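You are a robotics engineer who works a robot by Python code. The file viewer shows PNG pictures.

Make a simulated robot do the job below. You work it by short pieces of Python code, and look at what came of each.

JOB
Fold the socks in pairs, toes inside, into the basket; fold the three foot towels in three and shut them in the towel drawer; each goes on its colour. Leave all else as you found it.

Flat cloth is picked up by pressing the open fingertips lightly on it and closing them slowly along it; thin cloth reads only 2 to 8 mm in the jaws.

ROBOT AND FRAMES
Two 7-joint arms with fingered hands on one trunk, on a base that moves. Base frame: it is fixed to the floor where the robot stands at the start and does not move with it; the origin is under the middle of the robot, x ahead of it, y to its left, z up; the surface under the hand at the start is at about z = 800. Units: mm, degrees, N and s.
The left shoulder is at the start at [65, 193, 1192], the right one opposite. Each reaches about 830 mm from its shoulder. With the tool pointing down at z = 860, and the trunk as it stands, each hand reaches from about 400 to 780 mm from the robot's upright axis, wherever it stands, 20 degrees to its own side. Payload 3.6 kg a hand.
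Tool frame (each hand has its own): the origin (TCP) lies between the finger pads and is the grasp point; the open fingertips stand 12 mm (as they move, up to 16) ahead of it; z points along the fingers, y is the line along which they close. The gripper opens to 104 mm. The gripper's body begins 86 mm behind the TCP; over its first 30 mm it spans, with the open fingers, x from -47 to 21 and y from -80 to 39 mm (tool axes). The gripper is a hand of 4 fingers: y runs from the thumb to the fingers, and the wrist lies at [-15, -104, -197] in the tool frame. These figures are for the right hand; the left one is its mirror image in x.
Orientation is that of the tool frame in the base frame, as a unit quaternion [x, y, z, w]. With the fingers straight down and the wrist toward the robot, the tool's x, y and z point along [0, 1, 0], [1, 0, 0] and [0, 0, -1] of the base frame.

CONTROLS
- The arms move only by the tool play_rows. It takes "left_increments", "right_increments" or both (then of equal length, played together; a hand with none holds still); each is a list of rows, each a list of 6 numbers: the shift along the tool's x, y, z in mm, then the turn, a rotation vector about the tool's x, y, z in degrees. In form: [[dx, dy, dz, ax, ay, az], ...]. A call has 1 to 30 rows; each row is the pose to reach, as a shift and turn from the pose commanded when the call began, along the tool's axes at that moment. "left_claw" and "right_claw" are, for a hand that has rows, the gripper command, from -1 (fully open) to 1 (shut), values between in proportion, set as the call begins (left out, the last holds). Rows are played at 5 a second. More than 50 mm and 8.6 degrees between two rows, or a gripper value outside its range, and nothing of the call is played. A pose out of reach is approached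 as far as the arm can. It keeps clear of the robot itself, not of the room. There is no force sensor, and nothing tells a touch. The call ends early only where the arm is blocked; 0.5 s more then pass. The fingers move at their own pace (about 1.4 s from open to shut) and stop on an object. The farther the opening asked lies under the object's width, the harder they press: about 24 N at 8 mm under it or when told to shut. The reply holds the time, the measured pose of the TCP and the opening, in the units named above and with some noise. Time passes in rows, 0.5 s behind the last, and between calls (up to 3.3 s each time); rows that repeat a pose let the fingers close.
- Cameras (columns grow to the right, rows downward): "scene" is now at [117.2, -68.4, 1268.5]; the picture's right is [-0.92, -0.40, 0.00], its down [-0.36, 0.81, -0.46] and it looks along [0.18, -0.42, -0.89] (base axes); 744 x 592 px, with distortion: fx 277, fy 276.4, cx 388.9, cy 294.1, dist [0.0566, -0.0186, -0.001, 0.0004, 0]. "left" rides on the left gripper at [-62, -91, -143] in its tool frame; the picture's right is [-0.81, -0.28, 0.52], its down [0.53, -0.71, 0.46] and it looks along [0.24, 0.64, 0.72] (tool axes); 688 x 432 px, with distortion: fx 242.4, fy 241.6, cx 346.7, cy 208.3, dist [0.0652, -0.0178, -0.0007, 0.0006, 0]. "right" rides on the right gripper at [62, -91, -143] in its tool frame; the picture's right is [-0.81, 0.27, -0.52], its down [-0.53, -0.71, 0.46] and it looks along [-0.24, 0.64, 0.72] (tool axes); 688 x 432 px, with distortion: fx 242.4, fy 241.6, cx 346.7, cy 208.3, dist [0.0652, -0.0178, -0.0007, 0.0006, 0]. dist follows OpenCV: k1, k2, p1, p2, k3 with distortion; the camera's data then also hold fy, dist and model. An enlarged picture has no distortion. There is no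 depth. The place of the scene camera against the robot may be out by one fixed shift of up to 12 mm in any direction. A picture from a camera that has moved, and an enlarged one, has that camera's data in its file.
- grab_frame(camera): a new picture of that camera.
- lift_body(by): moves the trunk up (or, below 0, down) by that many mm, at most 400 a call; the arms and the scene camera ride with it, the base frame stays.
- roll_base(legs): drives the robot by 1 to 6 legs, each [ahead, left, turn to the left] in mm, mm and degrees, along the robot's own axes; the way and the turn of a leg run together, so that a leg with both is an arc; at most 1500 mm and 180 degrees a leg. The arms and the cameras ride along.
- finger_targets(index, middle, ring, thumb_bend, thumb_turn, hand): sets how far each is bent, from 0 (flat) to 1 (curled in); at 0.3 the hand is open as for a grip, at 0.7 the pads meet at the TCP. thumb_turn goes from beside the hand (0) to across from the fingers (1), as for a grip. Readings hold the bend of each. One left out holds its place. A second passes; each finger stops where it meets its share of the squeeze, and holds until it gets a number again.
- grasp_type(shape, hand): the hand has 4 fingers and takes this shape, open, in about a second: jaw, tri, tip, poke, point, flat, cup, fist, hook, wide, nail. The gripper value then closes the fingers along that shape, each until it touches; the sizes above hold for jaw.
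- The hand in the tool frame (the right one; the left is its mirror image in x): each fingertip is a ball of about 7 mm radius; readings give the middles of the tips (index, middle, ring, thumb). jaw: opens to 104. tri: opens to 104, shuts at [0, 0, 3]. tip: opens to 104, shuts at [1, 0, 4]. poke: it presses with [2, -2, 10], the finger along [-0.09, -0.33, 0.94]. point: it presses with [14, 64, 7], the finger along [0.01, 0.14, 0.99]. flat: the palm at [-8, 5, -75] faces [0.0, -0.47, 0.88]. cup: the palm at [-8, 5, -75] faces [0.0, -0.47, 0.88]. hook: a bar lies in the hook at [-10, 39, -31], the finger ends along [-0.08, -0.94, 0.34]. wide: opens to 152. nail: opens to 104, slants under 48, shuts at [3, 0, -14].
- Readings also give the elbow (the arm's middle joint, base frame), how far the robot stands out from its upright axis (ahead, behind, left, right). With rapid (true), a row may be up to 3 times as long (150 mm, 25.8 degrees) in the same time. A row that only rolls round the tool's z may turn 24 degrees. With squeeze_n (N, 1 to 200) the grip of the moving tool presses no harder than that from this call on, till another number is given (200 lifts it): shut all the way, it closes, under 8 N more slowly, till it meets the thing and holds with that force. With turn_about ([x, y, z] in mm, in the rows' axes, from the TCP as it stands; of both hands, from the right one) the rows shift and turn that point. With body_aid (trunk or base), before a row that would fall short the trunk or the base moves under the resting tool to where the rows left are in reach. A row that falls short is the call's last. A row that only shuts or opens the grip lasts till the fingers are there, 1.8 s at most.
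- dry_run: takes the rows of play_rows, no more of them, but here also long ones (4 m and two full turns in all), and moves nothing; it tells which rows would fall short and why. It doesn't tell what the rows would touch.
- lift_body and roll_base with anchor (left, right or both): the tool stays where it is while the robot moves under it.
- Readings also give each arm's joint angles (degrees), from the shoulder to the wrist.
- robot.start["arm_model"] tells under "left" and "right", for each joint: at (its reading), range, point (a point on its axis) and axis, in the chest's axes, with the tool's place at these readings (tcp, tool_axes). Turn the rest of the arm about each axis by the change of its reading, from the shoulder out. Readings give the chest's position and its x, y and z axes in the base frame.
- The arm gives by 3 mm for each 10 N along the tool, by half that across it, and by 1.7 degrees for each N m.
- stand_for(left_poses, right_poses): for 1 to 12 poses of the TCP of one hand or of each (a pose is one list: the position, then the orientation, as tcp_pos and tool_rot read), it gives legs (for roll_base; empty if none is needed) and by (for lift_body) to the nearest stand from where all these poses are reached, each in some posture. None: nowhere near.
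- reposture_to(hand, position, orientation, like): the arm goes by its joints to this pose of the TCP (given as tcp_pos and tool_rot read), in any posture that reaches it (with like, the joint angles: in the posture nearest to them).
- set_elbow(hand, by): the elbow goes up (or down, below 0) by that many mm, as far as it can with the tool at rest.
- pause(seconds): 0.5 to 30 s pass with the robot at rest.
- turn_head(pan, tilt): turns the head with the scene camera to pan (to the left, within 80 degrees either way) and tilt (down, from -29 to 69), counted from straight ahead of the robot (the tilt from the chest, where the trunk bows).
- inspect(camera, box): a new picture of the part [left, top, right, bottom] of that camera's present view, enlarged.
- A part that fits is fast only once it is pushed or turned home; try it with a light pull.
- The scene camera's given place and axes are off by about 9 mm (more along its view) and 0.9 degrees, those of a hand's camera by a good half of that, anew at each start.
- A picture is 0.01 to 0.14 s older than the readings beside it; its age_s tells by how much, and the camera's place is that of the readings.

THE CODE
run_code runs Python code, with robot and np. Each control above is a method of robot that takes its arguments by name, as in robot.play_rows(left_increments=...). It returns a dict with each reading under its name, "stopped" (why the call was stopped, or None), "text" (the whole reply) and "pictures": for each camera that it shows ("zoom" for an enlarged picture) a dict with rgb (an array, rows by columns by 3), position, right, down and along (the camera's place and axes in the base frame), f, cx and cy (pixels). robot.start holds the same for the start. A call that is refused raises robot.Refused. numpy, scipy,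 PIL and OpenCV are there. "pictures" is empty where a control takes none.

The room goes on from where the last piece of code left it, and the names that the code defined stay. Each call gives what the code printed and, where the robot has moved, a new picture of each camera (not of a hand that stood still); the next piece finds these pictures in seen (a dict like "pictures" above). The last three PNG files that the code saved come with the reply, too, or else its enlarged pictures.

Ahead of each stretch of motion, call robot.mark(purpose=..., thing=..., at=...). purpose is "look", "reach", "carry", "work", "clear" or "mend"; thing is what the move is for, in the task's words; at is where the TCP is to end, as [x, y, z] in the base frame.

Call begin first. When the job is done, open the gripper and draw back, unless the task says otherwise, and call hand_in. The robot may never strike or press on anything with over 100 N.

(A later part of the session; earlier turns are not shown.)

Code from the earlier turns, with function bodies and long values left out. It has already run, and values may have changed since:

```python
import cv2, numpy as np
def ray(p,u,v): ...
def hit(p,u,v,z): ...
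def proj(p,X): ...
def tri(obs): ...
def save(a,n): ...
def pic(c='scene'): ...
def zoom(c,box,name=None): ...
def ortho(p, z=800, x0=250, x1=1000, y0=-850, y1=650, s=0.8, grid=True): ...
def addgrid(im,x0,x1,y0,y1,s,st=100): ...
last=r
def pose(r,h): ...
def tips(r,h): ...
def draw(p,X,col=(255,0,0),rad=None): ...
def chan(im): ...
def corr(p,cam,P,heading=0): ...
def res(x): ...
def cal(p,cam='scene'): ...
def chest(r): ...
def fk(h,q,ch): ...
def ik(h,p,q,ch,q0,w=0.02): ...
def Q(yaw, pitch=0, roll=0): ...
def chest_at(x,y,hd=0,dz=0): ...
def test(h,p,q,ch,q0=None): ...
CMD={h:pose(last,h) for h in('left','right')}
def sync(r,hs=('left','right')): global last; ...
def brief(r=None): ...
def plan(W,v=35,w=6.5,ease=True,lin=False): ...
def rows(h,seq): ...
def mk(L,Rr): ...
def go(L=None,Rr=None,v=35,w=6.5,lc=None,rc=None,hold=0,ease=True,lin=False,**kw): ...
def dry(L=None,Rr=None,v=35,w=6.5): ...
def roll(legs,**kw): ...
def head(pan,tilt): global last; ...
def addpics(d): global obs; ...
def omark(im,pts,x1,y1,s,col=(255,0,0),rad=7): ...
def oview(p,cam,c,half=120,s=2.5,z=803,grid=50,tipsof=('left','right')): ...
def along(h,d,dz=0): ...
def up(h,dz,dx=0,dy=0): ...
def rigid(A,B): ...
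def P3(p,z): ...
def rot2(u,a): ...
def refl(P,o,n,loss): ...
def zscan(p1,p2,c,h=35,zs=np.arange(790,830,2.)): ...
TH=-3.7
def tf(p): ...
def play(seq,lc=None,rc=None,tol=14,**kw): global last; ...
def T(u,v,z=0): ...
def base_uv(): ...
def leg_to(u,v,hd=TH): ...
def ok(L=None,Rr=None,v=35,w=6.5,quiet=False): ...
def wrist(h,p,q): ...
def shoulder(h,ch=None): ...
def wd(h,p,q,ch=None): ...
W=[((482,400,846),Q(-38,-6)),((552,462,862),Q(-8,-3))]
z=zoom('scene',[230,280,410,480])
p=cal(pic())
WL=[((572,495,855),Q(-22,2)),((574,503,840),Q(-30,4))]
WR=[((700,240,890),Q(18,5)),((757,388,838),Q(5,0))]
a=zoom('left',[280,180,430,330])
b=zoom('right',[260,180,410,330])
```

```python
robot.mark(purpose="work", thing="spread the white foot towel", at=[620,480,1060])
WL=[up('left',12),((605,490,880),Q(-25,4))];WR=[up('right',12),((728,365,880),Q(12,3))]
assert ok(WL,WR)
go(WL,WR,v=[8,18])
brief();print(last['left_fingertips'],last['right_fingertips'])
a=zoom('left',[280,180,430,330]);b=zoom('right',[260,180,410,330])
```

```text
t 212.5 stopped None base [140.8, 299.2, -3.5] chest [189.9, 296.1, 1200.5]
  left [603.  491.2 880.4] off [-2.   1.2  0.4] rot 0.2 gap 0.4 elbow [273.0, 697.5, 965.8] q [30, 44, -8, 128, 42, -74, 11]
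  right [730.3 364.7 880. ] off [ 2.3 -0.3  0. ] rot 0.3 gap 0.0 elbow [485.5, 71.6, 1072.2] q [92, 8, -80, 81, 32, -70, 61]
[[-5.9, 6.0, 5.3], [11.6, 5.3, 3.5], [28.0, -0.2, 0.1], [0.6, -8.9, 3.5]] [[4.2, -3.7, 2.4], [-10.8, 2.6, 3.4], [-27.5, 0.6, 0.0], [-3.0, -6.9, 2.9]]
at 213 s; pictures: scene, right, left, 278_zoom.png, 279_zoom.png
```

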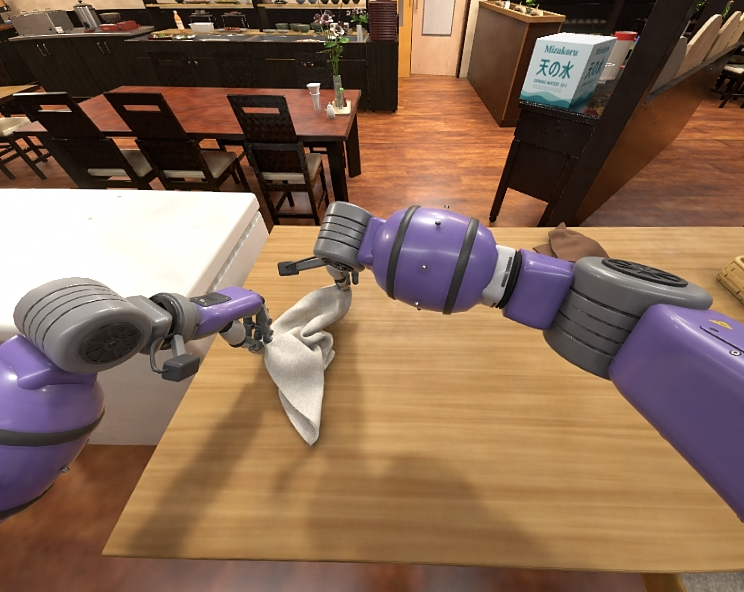

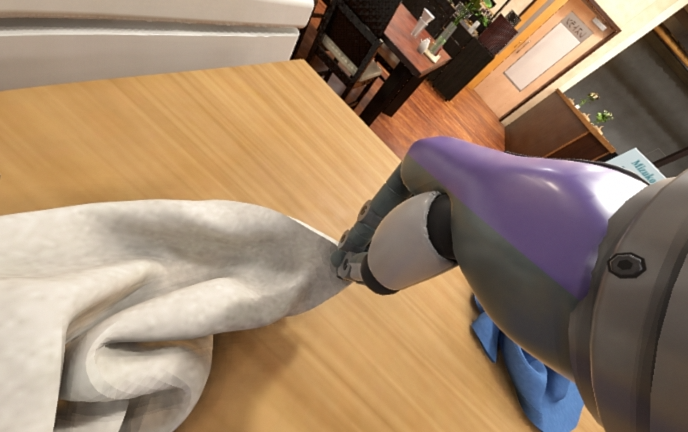

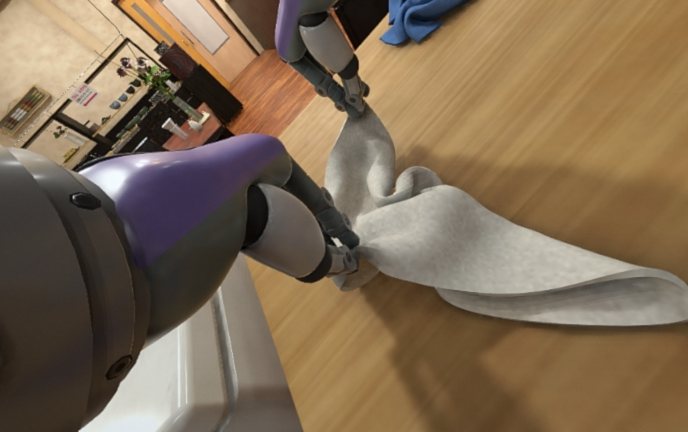

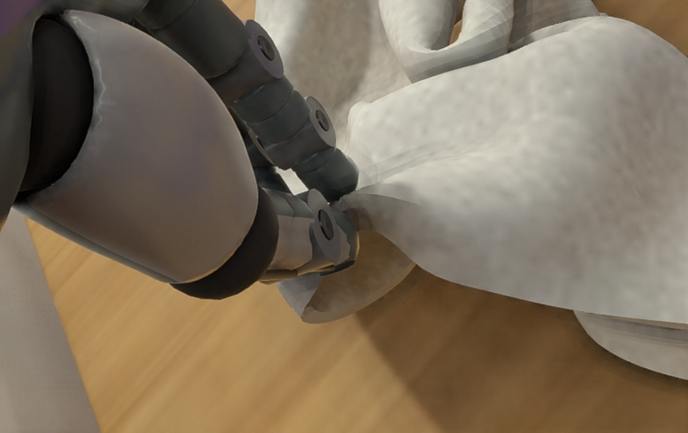

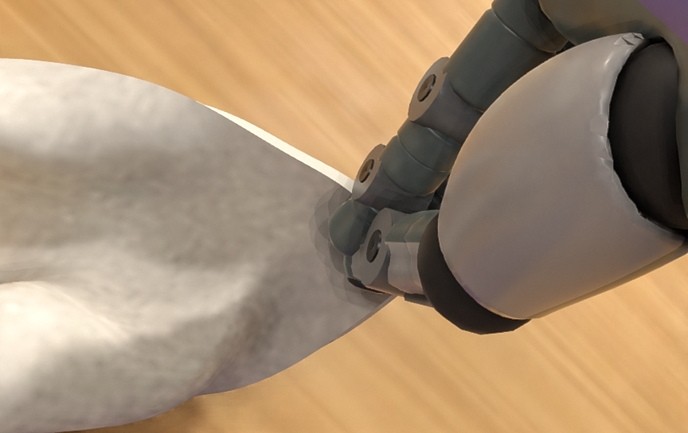

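```python
WL=[((615,485,960),Q(-48,10)),((630,470,1055),Q(-72,18))];WR=[((680,280,960),Q(18,12)),((630,205,1055),Q(25,20))]
print([wd('left',*w) for w in WL],[wd('right',*w) for w in WR])
assert ok(WL,WR)
go(WL,WR,v=28)
head(0,40)
brief();print(last['left_fingertips'],last['right_fingertips'])
z=zoom('scene',[200,200,560,500])
```

```text
[339, 402] [375, 290]
t 216.4 stopped None base [140.8, 299.2, -3.5] chest [188.7, 294.6, 1199.4]
  left [ 629.1  471.3 1055.2] off [-0.9  1.3  0.2] rot 0.3 gap 0.4 elbow [375.2, 711.4, 1038.4] q [62, 48, -8, 108, 98, -85, -33]
  right [ 630.1  206.1 1054.3] off [ 0.1  1.1 -0.7] rot 0.1 gap 0.0 elbow [385.5, -142.7, 1140.4] q [99, 53, -68, 134, 44, -66, 55]
[[-5.9, 6.0, 5.3], [11.6, 5.3, 3.5], [28.0, -0.2, 0.1], [0.0, -9.0, 4.2]] [[4.2, -3.7, 2.4], [-10.8, 2.6, 3.4], [-27.5, 0.6, 0.0], [-3.0, -6.9, 2.9]]
at 216 s; pictures: scene, right, left, 284_zoom.png
```

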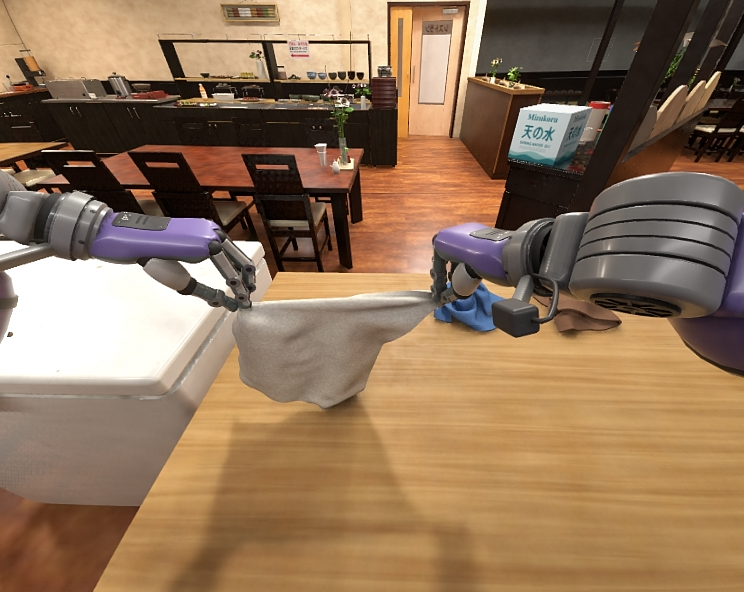

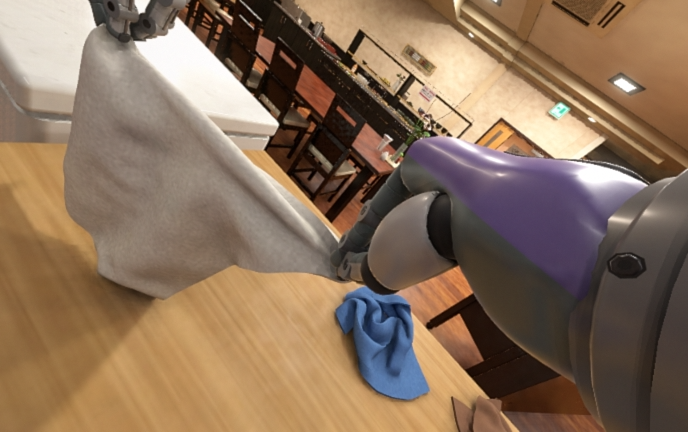

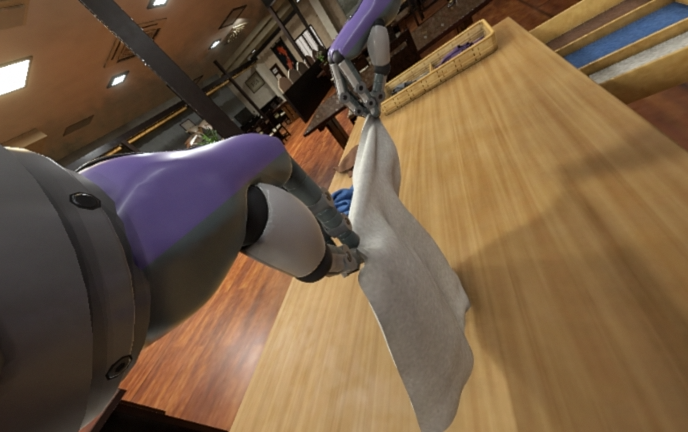

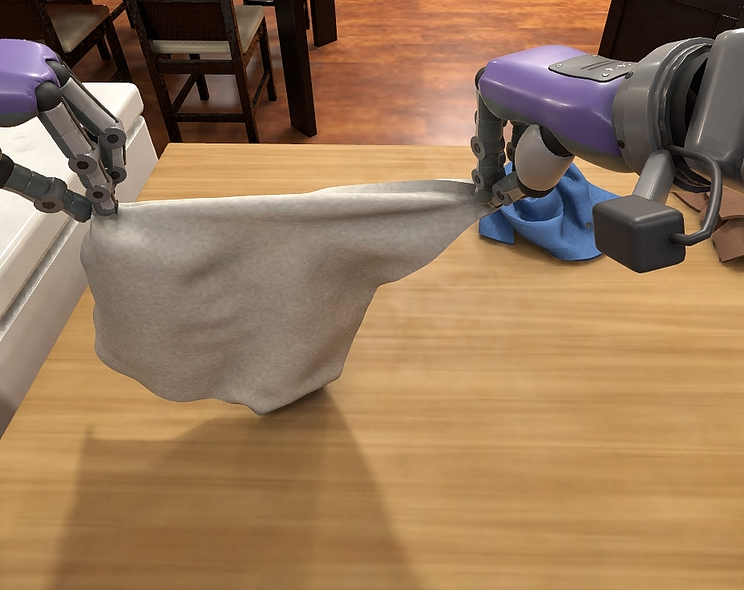

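```python
def vplane(p,x0,y0,y1,z0,z1,s=2):
    W_=int((y1-y0)*s);H_=int((z1-z0)*s)
    yy=y1-(np.arange(W_)+.5)/s;zz=z1-(np.arange(H_)+.5)/s
    Z,Y=np.meshgrid(zz,yy,indexing='ij')
    uv=proj(p,np.stack([np.full(Z.size,x0),Y.ravel(),Z.ravel()],1)).astype(np.float32)
    im=cv2.remap(np.ascontiguousarray(p['rgb']),uv[:,0].reshape(H_,W_),uv[:,1].reshape(H_,W_),cv2.INTER_CUBIC)
    return addgrid(im,z0,z1,y0,y1,s,50)
b=zoom('right',[40,10,380,320]);a=zoom('left',[290,80,520,432])
save(np.hstack([vplane(cal(z),630,170,520,780,1100),vplane(cal(b,'right'),630,170,520,780,1100)]),'o1.png');save(a['rgb'],'z.png');save(b['rgb'],'z2.png')
```

```text
at 220 s; pictures: o1.png, z.png, z2.png
```

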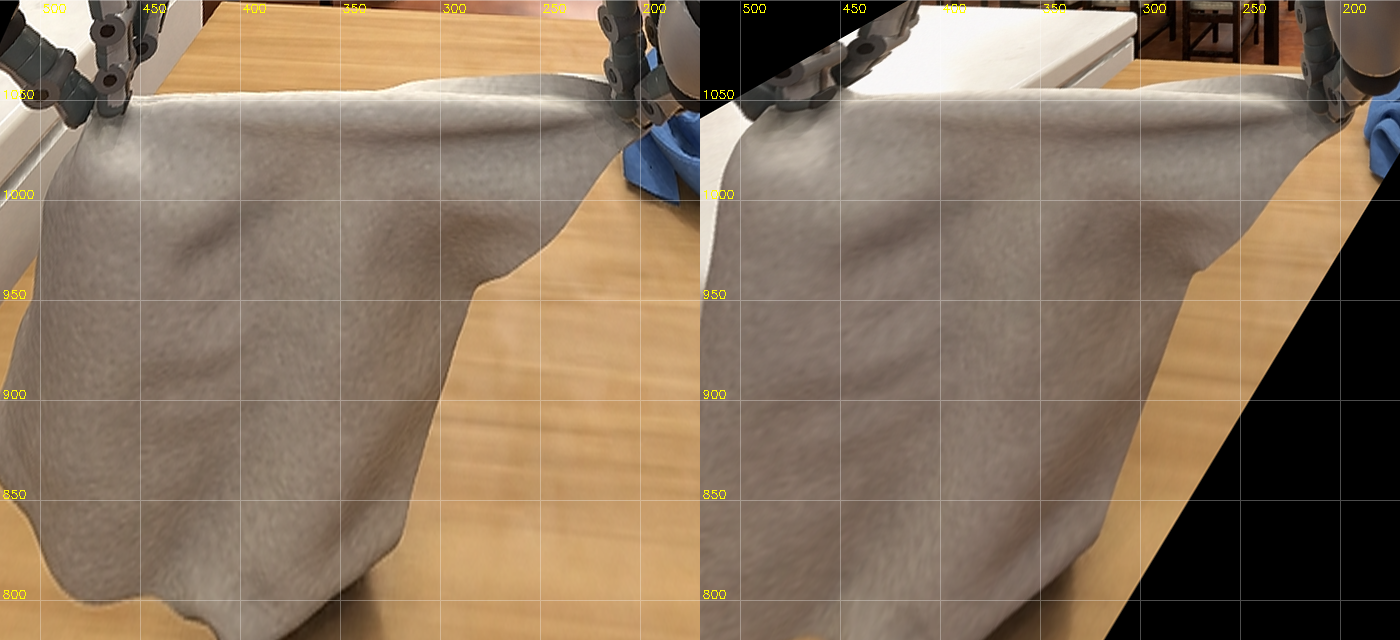

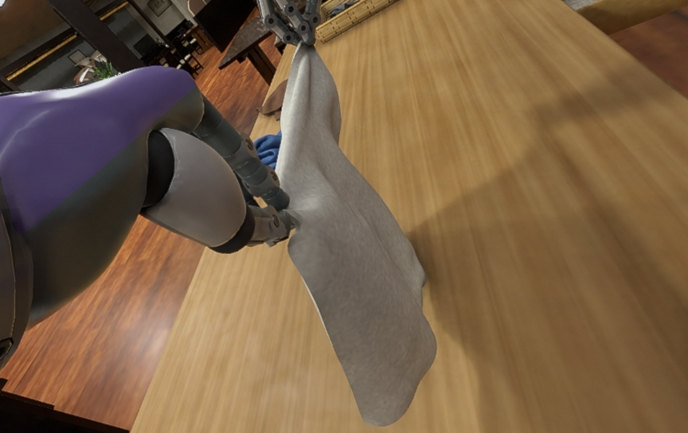

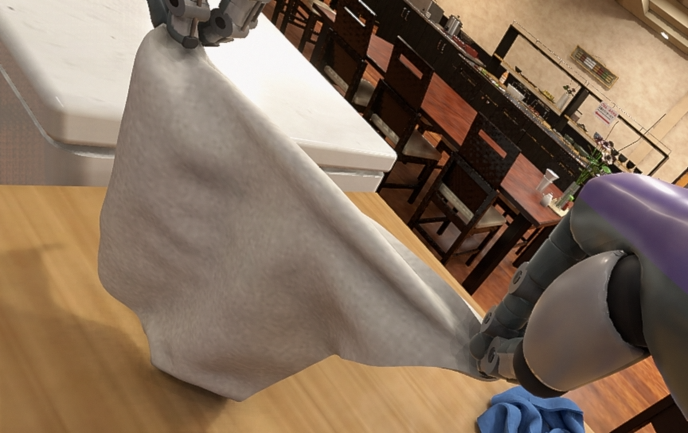

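```python
roll([[-150,0,0]],anchor='both')
brief()
WL=[((690,455,1120),Q(-68,25))];WR=[((675,192,1120),Q(25,25))]
print([wd('left',*w) for w in WL],[wd('right',*w) for w in WR])
assert ok(WL,WR)
go(WL,WR,v=25)
z=zoom('scene',[220,170,540,440]);b=zoom('right',[30,10,380,350])
```

```text
t 223.0 stopped None base [-10.1, 304.0, -3.1] chest [38.4, 305.5, 1201.0]
  left [ 627.   470.7 1055.4] off [0. 0. 0.] rot 0.0 gap 0.4 elbow [326.9, 637.7, 1092.2] q [89, 32, -22, 63, 88, -89, -54]
  right [ 627.6  205.  1054.7] off [0. 0. 0.] rot 0.0 gap 0.0 elbow [289.3, -81.3, 1147.6] q [104, 40, -70, 97, 53, -52, 34]
[588] [478]
at 225 s; pictures: scene, right, left, 291_zoom.png, 292_zoom.png
```

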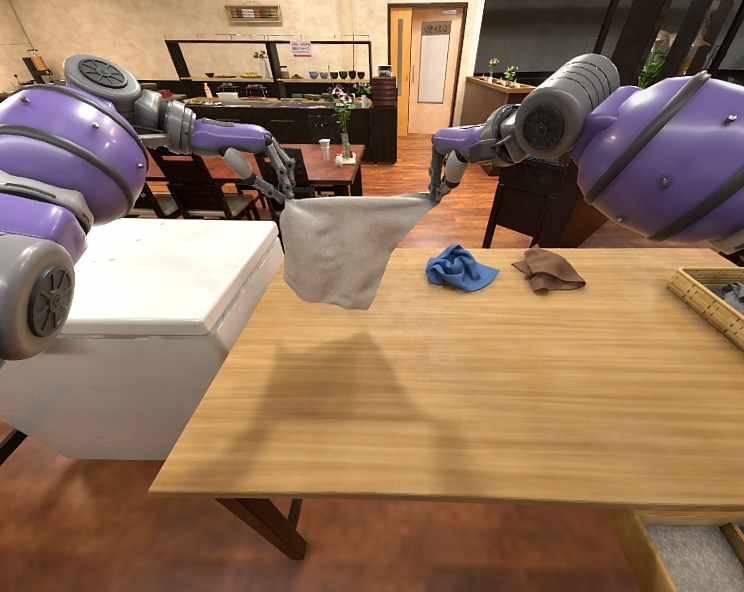

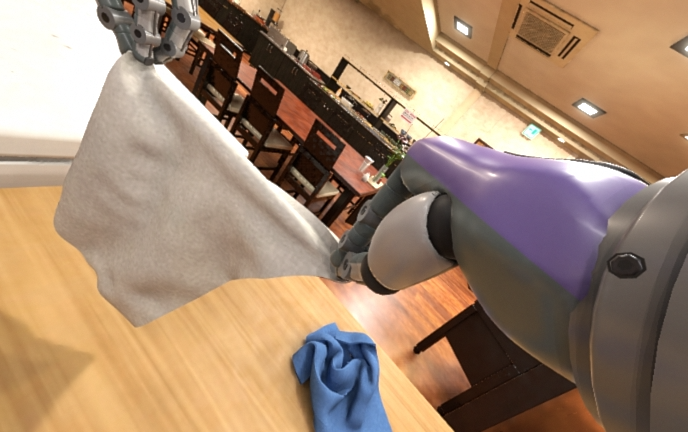

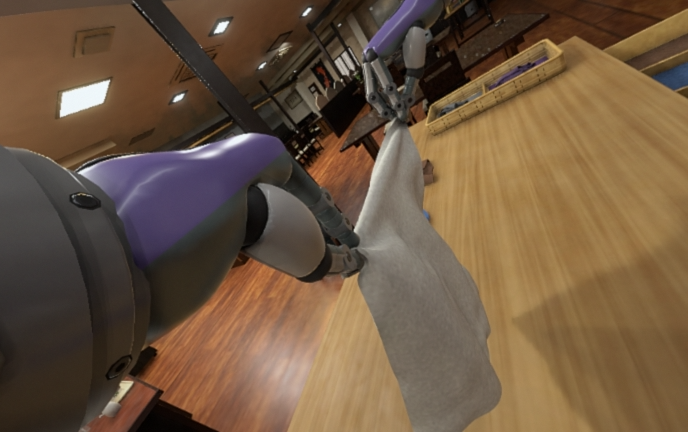

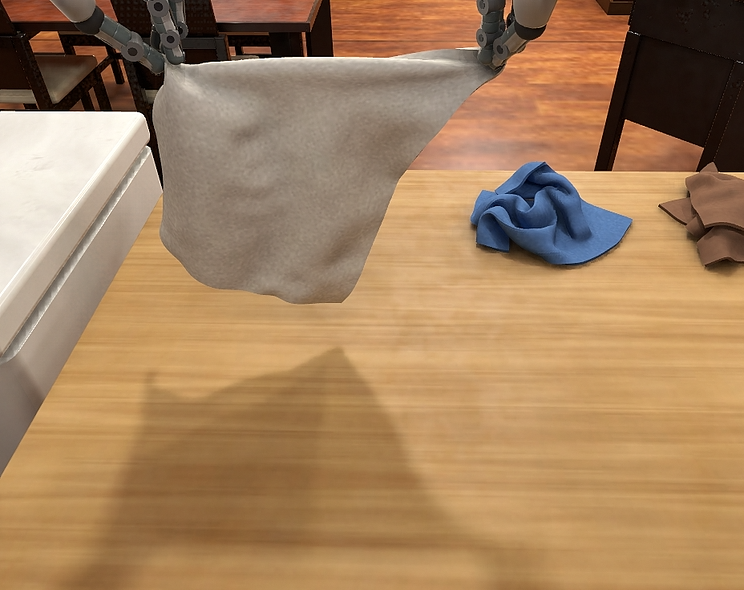

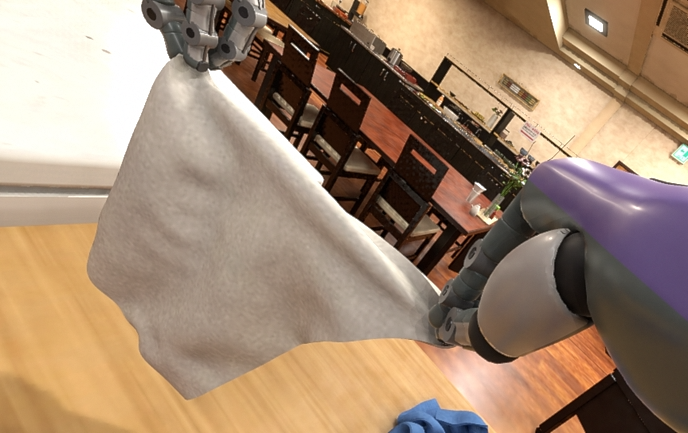

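```python
print(tri([(cal(z),342,302),(cal(b,'right'),190,398)]),tri([(cal(z),162,238),(cal(b,'right'),88,270)]))
WL=[((690,455,1075),Q(-68,22)),((610,458,990),Q(-66,14)),((500,462,890),Q(-62,6)),((410,465,822),Q(-58,0))]
WR=[((675,194,1075),Q(25,22)),((595,197,990),Q(25,14)),((485,201,890),Q(25,6)),((395,205,824),Q(25,0))]
print([wd('left',*w) for w in WL],[wd('right',*w) for w in WR])
assert ok(WL,WR)
go(WL,WR,v=28)
head(0,52)
brief()
z=zoom('scene',[230,240,520,470])
save(oview(z,'scene',(560,330),(200,200),2.2,z=806),'o1.png');save(z['rgb'],'z.png')
```

```text
(array([686.781, 325.226, 843.109]), [0.25834737086457465, 0.2583473708645303]) (array([665.09 , 470.993, 928.834]), [28.218411637820967, 28.218411637821024])
[586, 508, 413, 352] [481, 421, 353, 313]
t 232.6 stopped None base [-10.0, 304.0, -3.1] chest [38.8, 305.5, 1200.7]
  left [409.2 464.7 820.6] off [-0.8 -0.3 -1.4] rot 0.2 gap 0.4 elbow [130.7, 727.6, 988.1] q [33, 51, -22, 120, 62, -64, -20]
  right [396.3 206.2 823.8] off [ 1.3  1.2 -0.2] rot 0.3 gap 0.0 elbow [207.3, -118.7, 1054.8] q [76, 50, -82, 128, 26, -64, 57]
at 233 s; pictures: scene, right, left, o1.png, z.png
```

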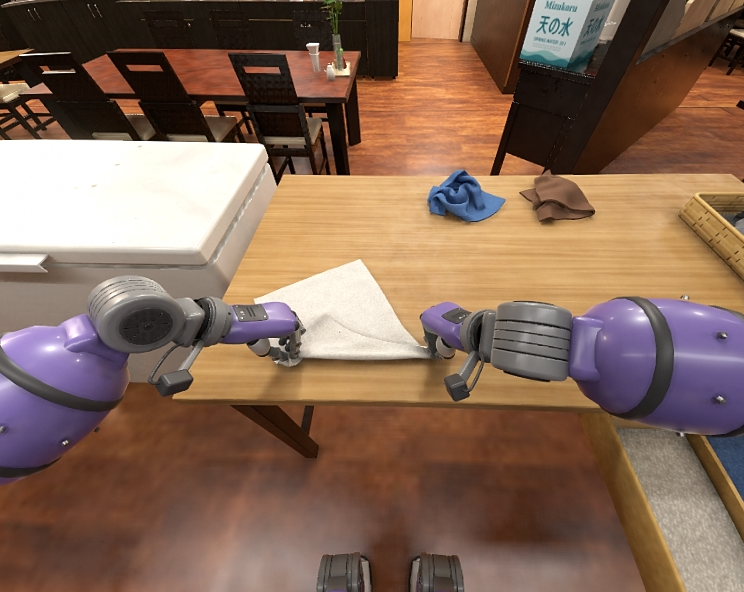

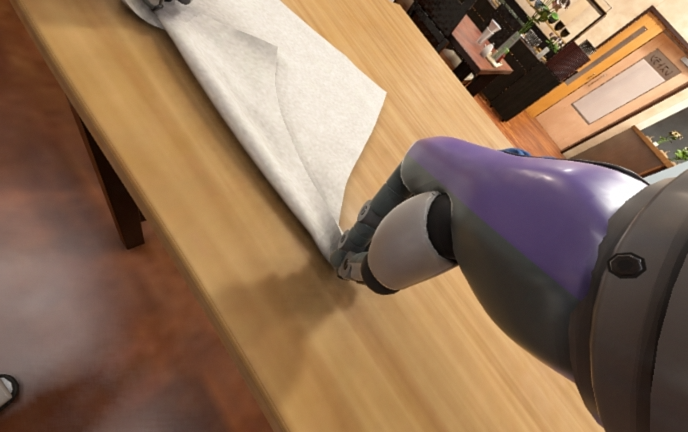

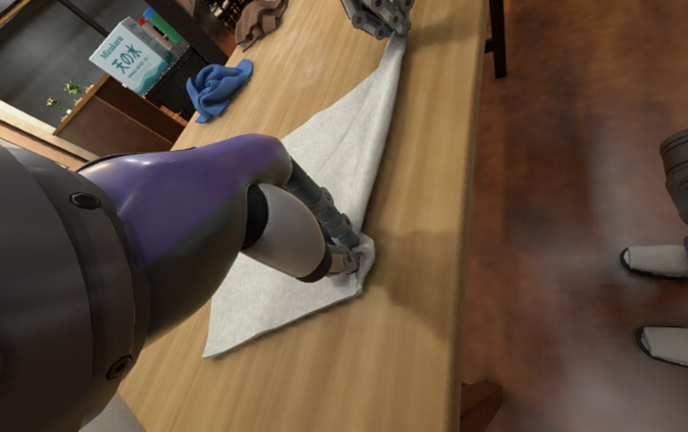

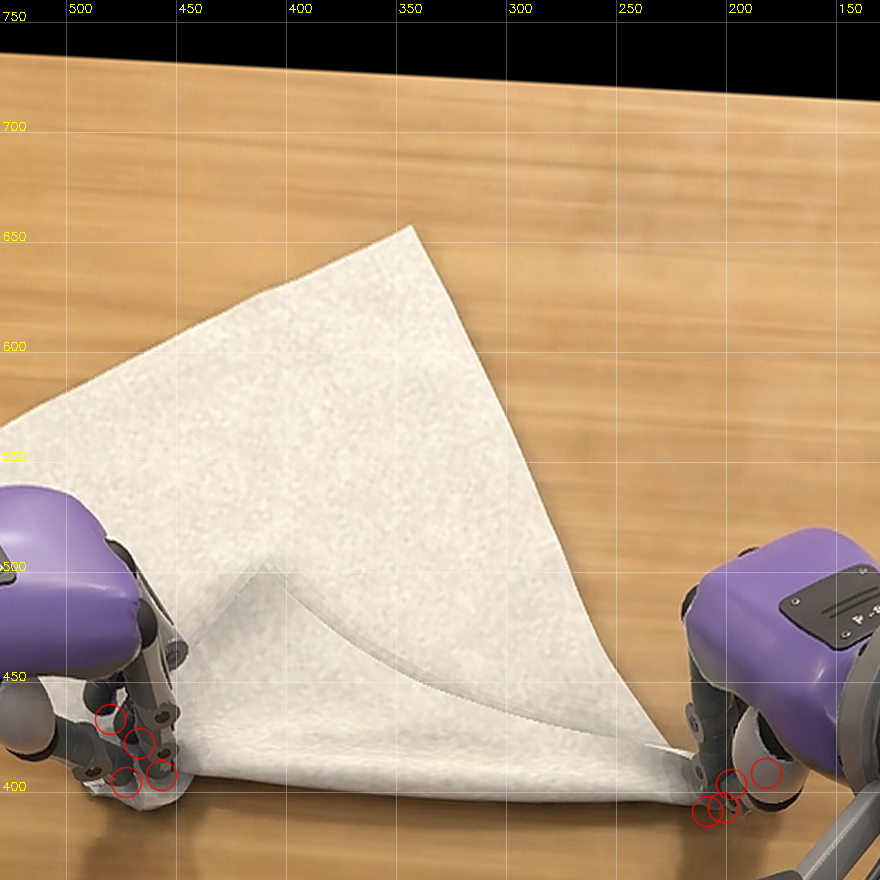

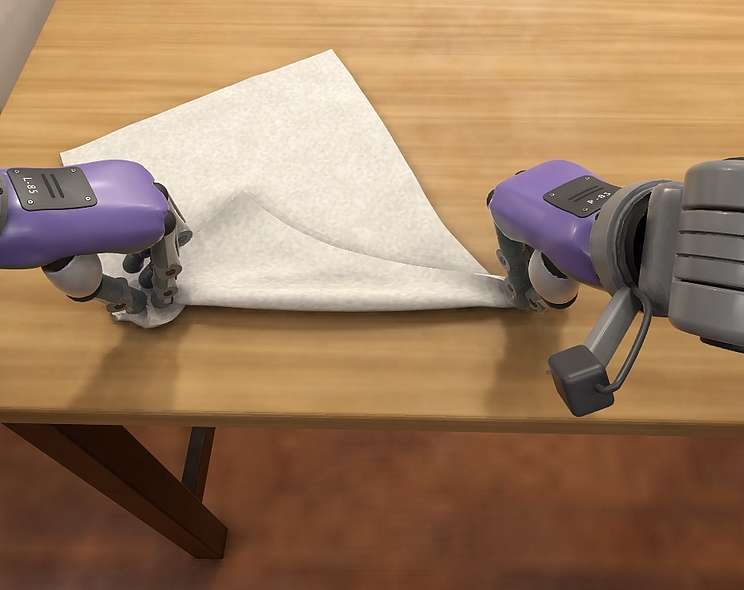

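```python
p=cal(pic());print(hit(p,253,299,804),hit(cal(z),61,153,804),hit(cal(pic('left'),'left'),203,357,802))
def hd(a): a=np.radians(a);return np.array([np.cos(a),np.sin(a)])
def pinch_pose(h,Pc,out,inw,mode,inset=24,depth=40,half=26,z=813,yawoff=0):
    # Pc corner, out: heading out of the cloth through the pinched edge, inw: heading along that edge into the cloth
    o,i=hd(out),hd(inw)
    c=np.array(Pc[:2],float)+i*inset-o*(depth-half)
    return (P3(c,z),Q(out+yawoff,-2) if mode=='fingers' else Q(out-180+yawoff if out>0 else out+180+yawoff,4))
robot.mark(purpose="reach", thing="far corners of the white foot towel", at=[530,525,813])
go([(CMD['left'][0],None)],[(CMD['right'][0],None)],lc=0.3,rc=0.3,hold=2,ease=False)
WL=[up('left',35,5,5),((480,500,875),Q(-15,0)),((528,524,845),Q(20,-2))]
WR=[up('right',35,0,-15),((520,260,880),Q(27,0)),((634,357,845),Q(29,-2))]
print([wd('left',p,q or CMD['left'][1]) for p,q in WL])
assert ok(WL,WR)
go(WL,WR,v=[18,35,30],w=8)
brief()
a=zoom('left',[250,150,470,370]);b=zoom('right',[220,150,440,370])
save(np.hstack([oview(a,'left',(530,525),(70,70),5,z=804,grid=20),oview(b,'right',(630,360),(70,70),5,z=804,grid=20)]),'o1.png')
```

```text
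[549.814 565.657 804.   ] [549.654 563.357 804.   ] [556.176 562.764 802.   ]
[342, 341, 392]
t 238.0 stopped None base [-10.0, 304.0, -3.1] chest [38.8, 305.6, 1200.7]
  left [529.7 524.8 845.7] off [1.7 0.8 0.7] rot 0.2 gap 35.5 elbow [195.5, 639.0, 945.3] q [47, 31, -21, 110, 12, -92, 47]
  right [635.9 357.2 844.5] off [ 1.9  0.2 -0.5] rot 0.3 gap 35.7 elbow [338.5, 109.3, 1080.7] q [95, 2, -78, 52, 55, -52, 21]
at 238 s; pictures: scene, right, left, o1.png
```

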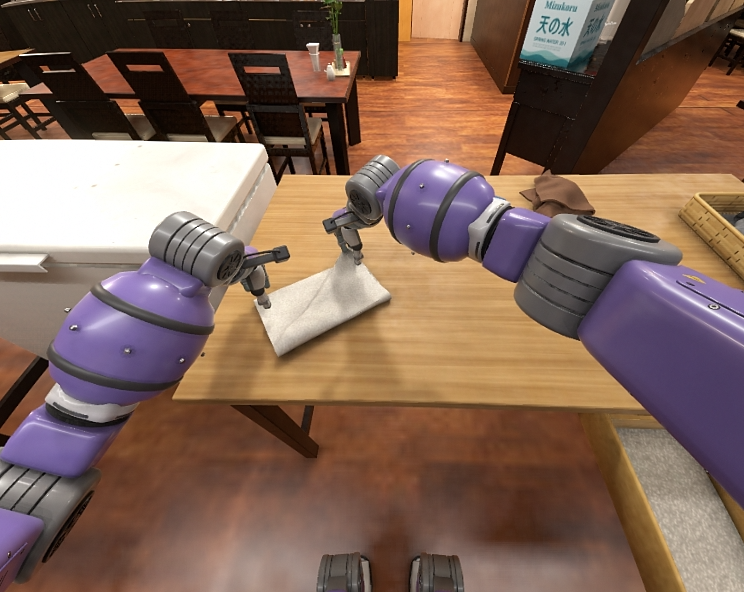

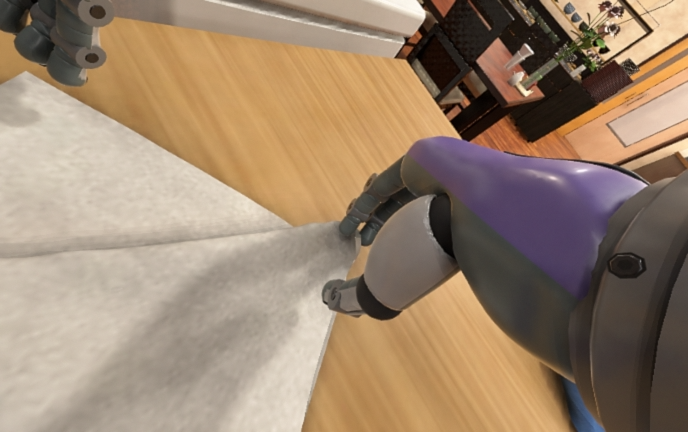

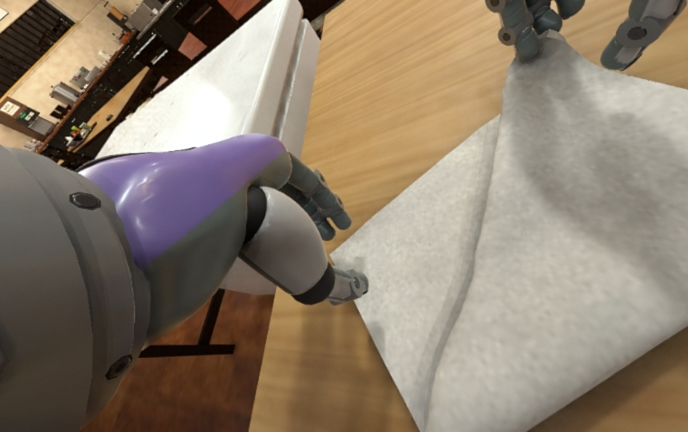

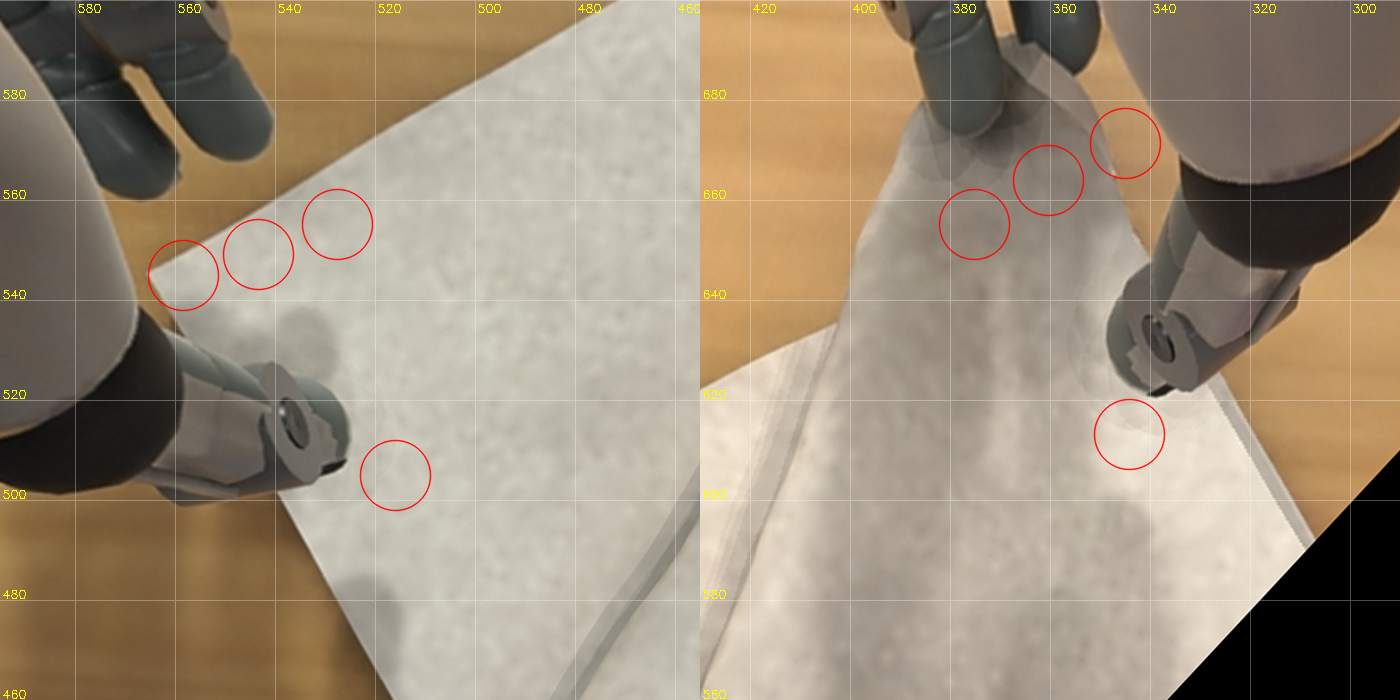

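```python
robot.mark(purpose="mend", thing="white towel corner stuck between the fingers", at=[400,205,835])
WR=[((560,290,890),Q(27,0)),((460,230,880),Q(25,0)),((390,190,835),Q(25,0))]
assert ok(Rr=WR)
go(Rr=WR,v=30)
last=robot.finger_targets(index=0.3,middle=0.6,ring=0.6,hand='right')
print(last['right_fingertips'])
b=zoom('right',[220,130,440,350])
```

```text
[[5.2, 49.1, 4.9], [-10.5, 19.5, 4.0], [-27.5, 19.7, 1.0], [-0.5, -26.1, 3.8]]
at 242 s; pictures: scene, right, 310_zoom.png
```

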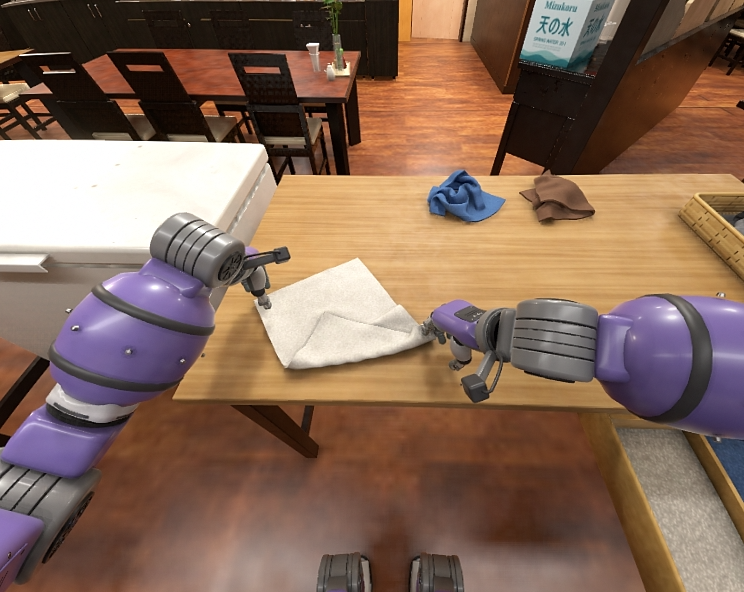

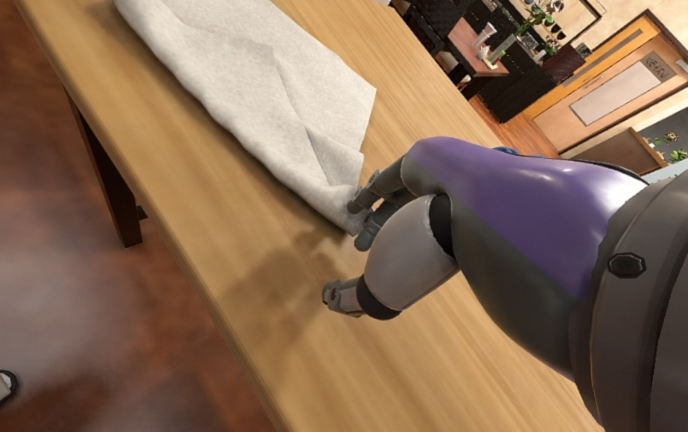

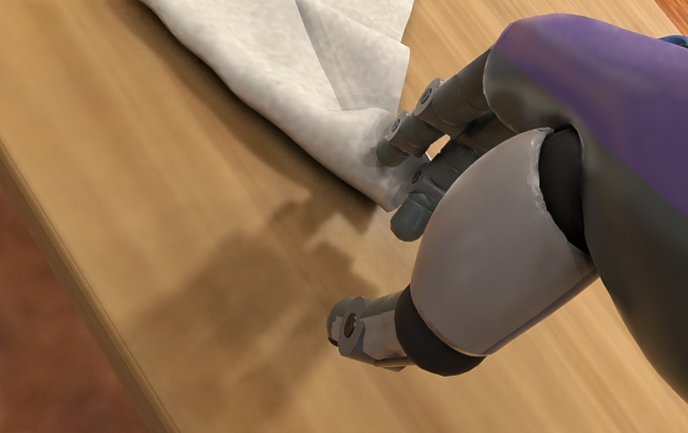

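```python
robot.mark(purpose="reach", thing="far corners of the white foot towel", at=[634,357,813])
go(Rr=[((410,175,885),Q(26,0))],v=20)
z=zoom('scene',[230,240,520,420])
save(oview(z,'scene',(520,380),(170,210),2.2,z=804),'o1.png')
```

```text
at 243 s; pictures: scene, right, o1.png
```

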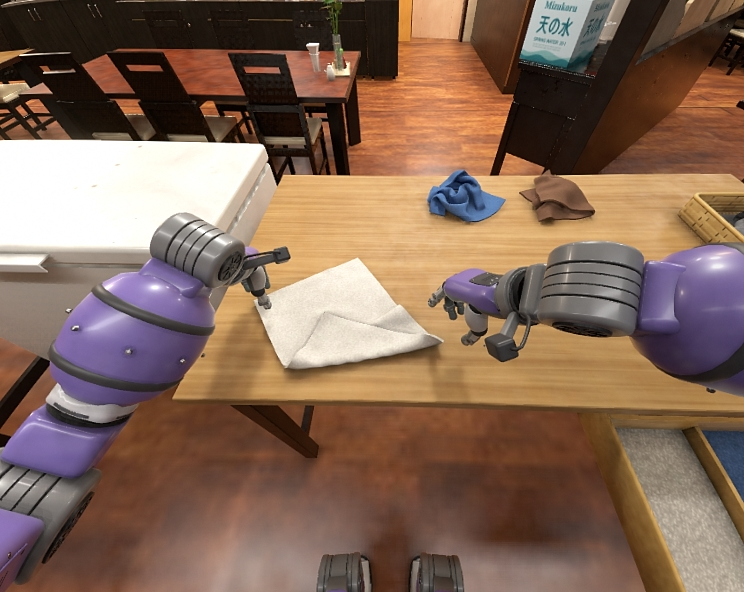

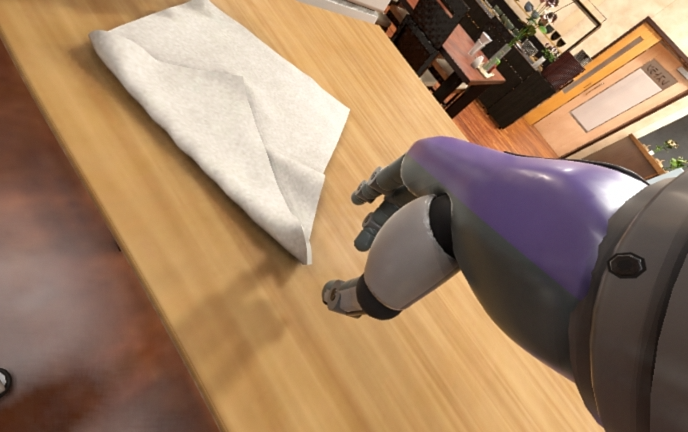

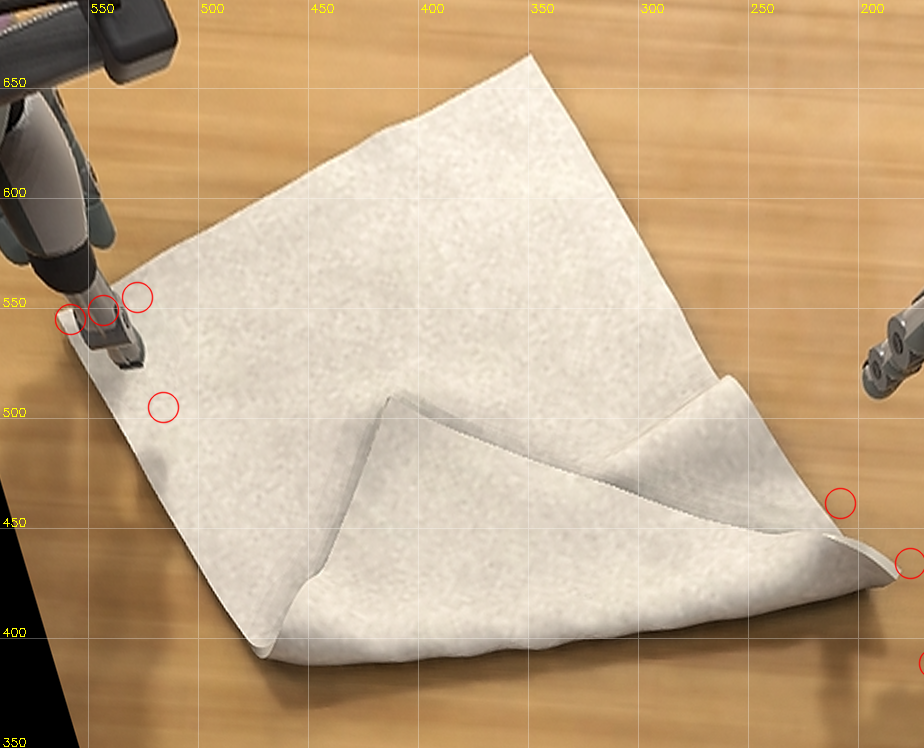

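```python
def gap2claw(g): return 1-g/52.
def pinch(PL=None,PR=None,modes=('fingers','fingers'),half=28,via=None,zc=807.4,sq=18,v=35,check=True):
    # PL/PR: (pos,rot) of the open hand at touch; closes with the inner tip standing still
    hs=[h for h,P_ in(('left',PL),('right',PR)) if P_ is not None];PP={'left':PL,'right':PR};md=dict(zip(('left','right'),modes))
    W={h:(list(via[h]) if via else [])+[(PP[h][0]+np.array([0,0,26]),PP[h][1]),(PP[h][0]+np.array([0,0,9]),PP[h][1]),PP[h]] for h in hs}
    nv=len(W[hs[0]])-3;c=gap2claw(2*half-15)
    assert ok(W.get('left'),W.get('right'))
    go(W.get('left'),W.get('right'),v=[v]*nv+[v,16,6],w=8,lc=c if PL is not None else None,rc=c if PR is not None else None)
    W={}
    for h in hs:
        t=tips(last,h);zo=min(t[0,2],t[1,2]) if md[h]=='fingers' else t[3,2]
        off=pose(last,h)[0][2]-CMD[h][0][2]
        dz=float(np.clip(zc-zo,-3,1.0));print(h,'outer tip z',round(zo,1),'tips z',t[:,2].round(1),'off',round(off,1),'dz',round(dz,1))
        sg=-1 if md[h]=='fingers' else 1
        W[h]=[(along(h,sg*2,dz),None),(along(h,sg*(half-9),dz),None)]
    go(W.get('left'),W.get('right'),v=[2.1,6],ease=False,lc=1 if PL is not None else None,rc=1 if PR is not None else None,hold=3,squeeze_n=sq)
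    for h in hs: print(h,pose(last,h)[0],'gap',last[h+'_finger_gap'],last[h+'_fingertips'])
def zp():
    a=zoom('left',[280,180,430,330]);b=zoom('right',[260,180,410,330]);save(np.hstack([a['rgb'],b['rgb']]),'zp.png')
PL=pinch_pose('left',(546,565),29,-61,'fingers',inset=24,depth=45,half=28,yawoff=-5)
PR=pinch_pose('right',(665,349),29,119,'fingers',inset=24,depth=45,half=28)
print(PL[0],PR[0])
pinch(PL,PR,via={'left':[((535,530,845),Q(22,-2))],'right':[((540,280,875),Q(28,-1))]})
zp()
```

```text
[542.767 535.767 813.   ] [638.496 361.749 813.   ]
left outer tip z 809.0 tips z [809.  809.  811.7 812.5] off 0.8 dz -1.6
right outer tip z 807.9 tips z [807.9 808.4 811.  811.8] off 0.7 dz -0.5
left [527.5 528.9 813.9] gap 0.0 [[-6.6, 5.0, 4.9], [12.1, 4.5, 4.8], [28.4, 0.4, 0.1], [0.9, -11.4, 3.8]]
right [623.6 353.4 814.7] gap 0.1 [[5.8, 2.8, 4.0], [-11.3, 4.5, 5.4], [-27.5, 0.0, 0.7], [0.2, -12.4, 3.8]]
at 248 s; pictures: scene, right, left, zp.png
```

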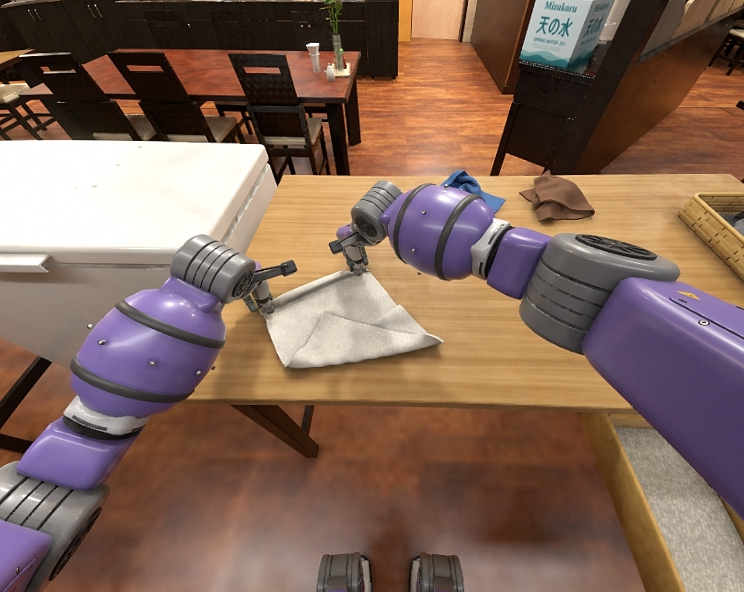

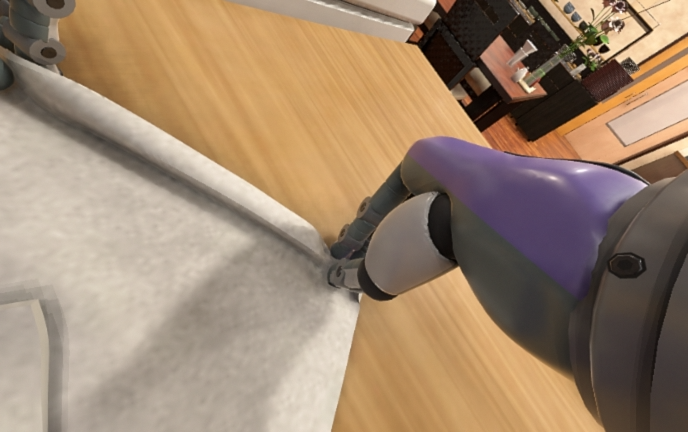

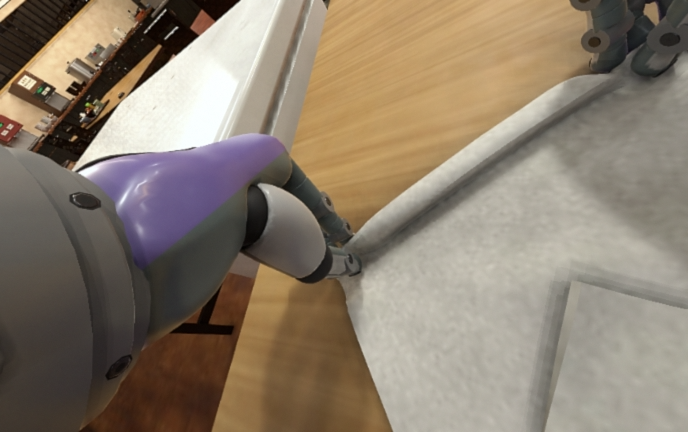

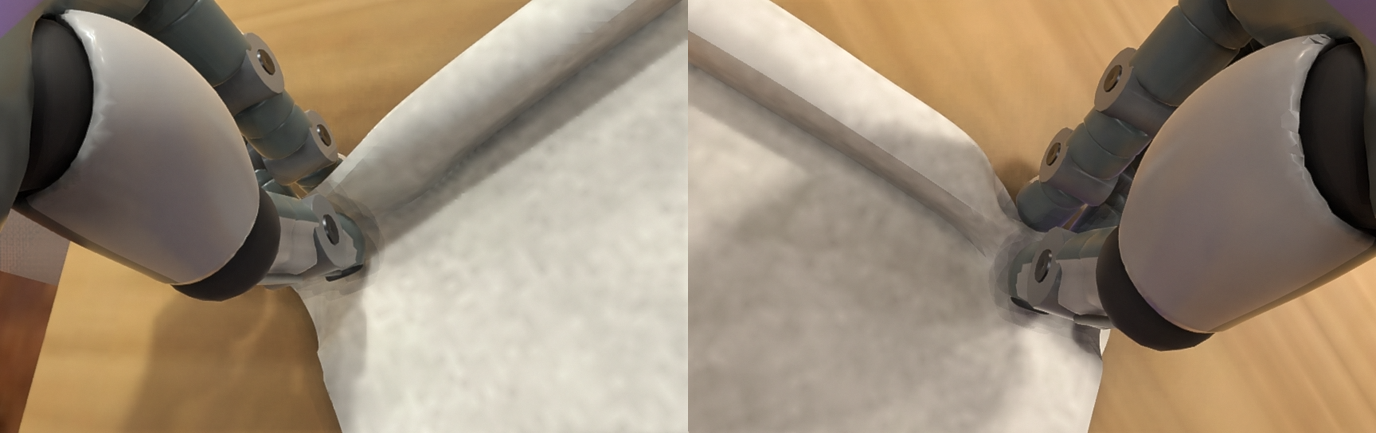

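```python
robot.mark(purpose="work", thing="spread the white foot towel", at=list(map(float,T(400,405,822))))
def pair(c,head_,sep,z,yl,yr,pit):
    # two hand poses about centre c (xy); head_: direction normal to the line between the hands
    l=hd(head_+90)*sep/2;c=np.array(c[:2],float)
    return (P3(c+l,z),Q(head_+yl,pit)),(P3(c-l,z),Q(head_+yr,pit))
def pairs(lst):
    a=[pair(*x) for x in lst];return [x[0] for x in a],[x[1] for x in a]
def cur_pair():
    a,b=CMD['left'][0],CMD['right'][0];d=a-b
    return (a+b)[:2]/2,np.degrees(np.arctan2(d[1],d[0]))-90,np.linalg.norm(d[:2])
c0,h0,sep=cur_pair();print(c0,h0,sep)
WL,WR=pairs([(c0,h0,sep,835,-5,0,0),((585,400),18,sep-2,950,-10,5,10),(T(640,320),2,sep-3,1080,-12,10,20),(T(675,305),TH,sep-3,1125,-12,12,25)])
print([wd('left',*w) for w in WL],[wd('right',*w) for w in WR])
assert ok(WL,WR)
go(WL,WR,v=[12,28,28,25],squeeze_n=10)
brief();print(last['left_fingertips'],last['right_fingertips'])
z=zoom('scene',[240,100,540,380])
```

```text
[573.644 440.289] 28.79646102576332 200.26742432223102
[393, 358, 438, 478] [548, 473, 461, 473]
t 252.4 stopped None base [-10.0, 304.0, -3.1] chest [37.4, 304.8, 1200.7]
  left [ 699.7  357.7 1125.5] off [ 0.1 -1.5  0.5] rot 0.2 gap 0.0 elbow [352.5, 547.3, 1072.5] q [89, 15, -28, 86, 24, -76, 18]
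  right [ 689.5  162.6 1124.7] off [ 2.6  0.2 -0.3] rot 0.2 gap 0.1 elbow [306.6, -60.9, 1171.2] q [109, 35, -67, 87, 43, -60, 44]
[[-8.4, 3.4, 3.8], [10.7, 2.0, 4.5], [28.4, 0.4, 0.1], [-0.2, -10.1, 4.2]] [[6.0, -1.6, 3.2], [-10.6, 7.1, 6.0], [-27.5, 0.0, 0.7], [-2.0, -6.7, 3.9]]
at 252 s; pictures: scene, right, left, 323_zoom.png
```

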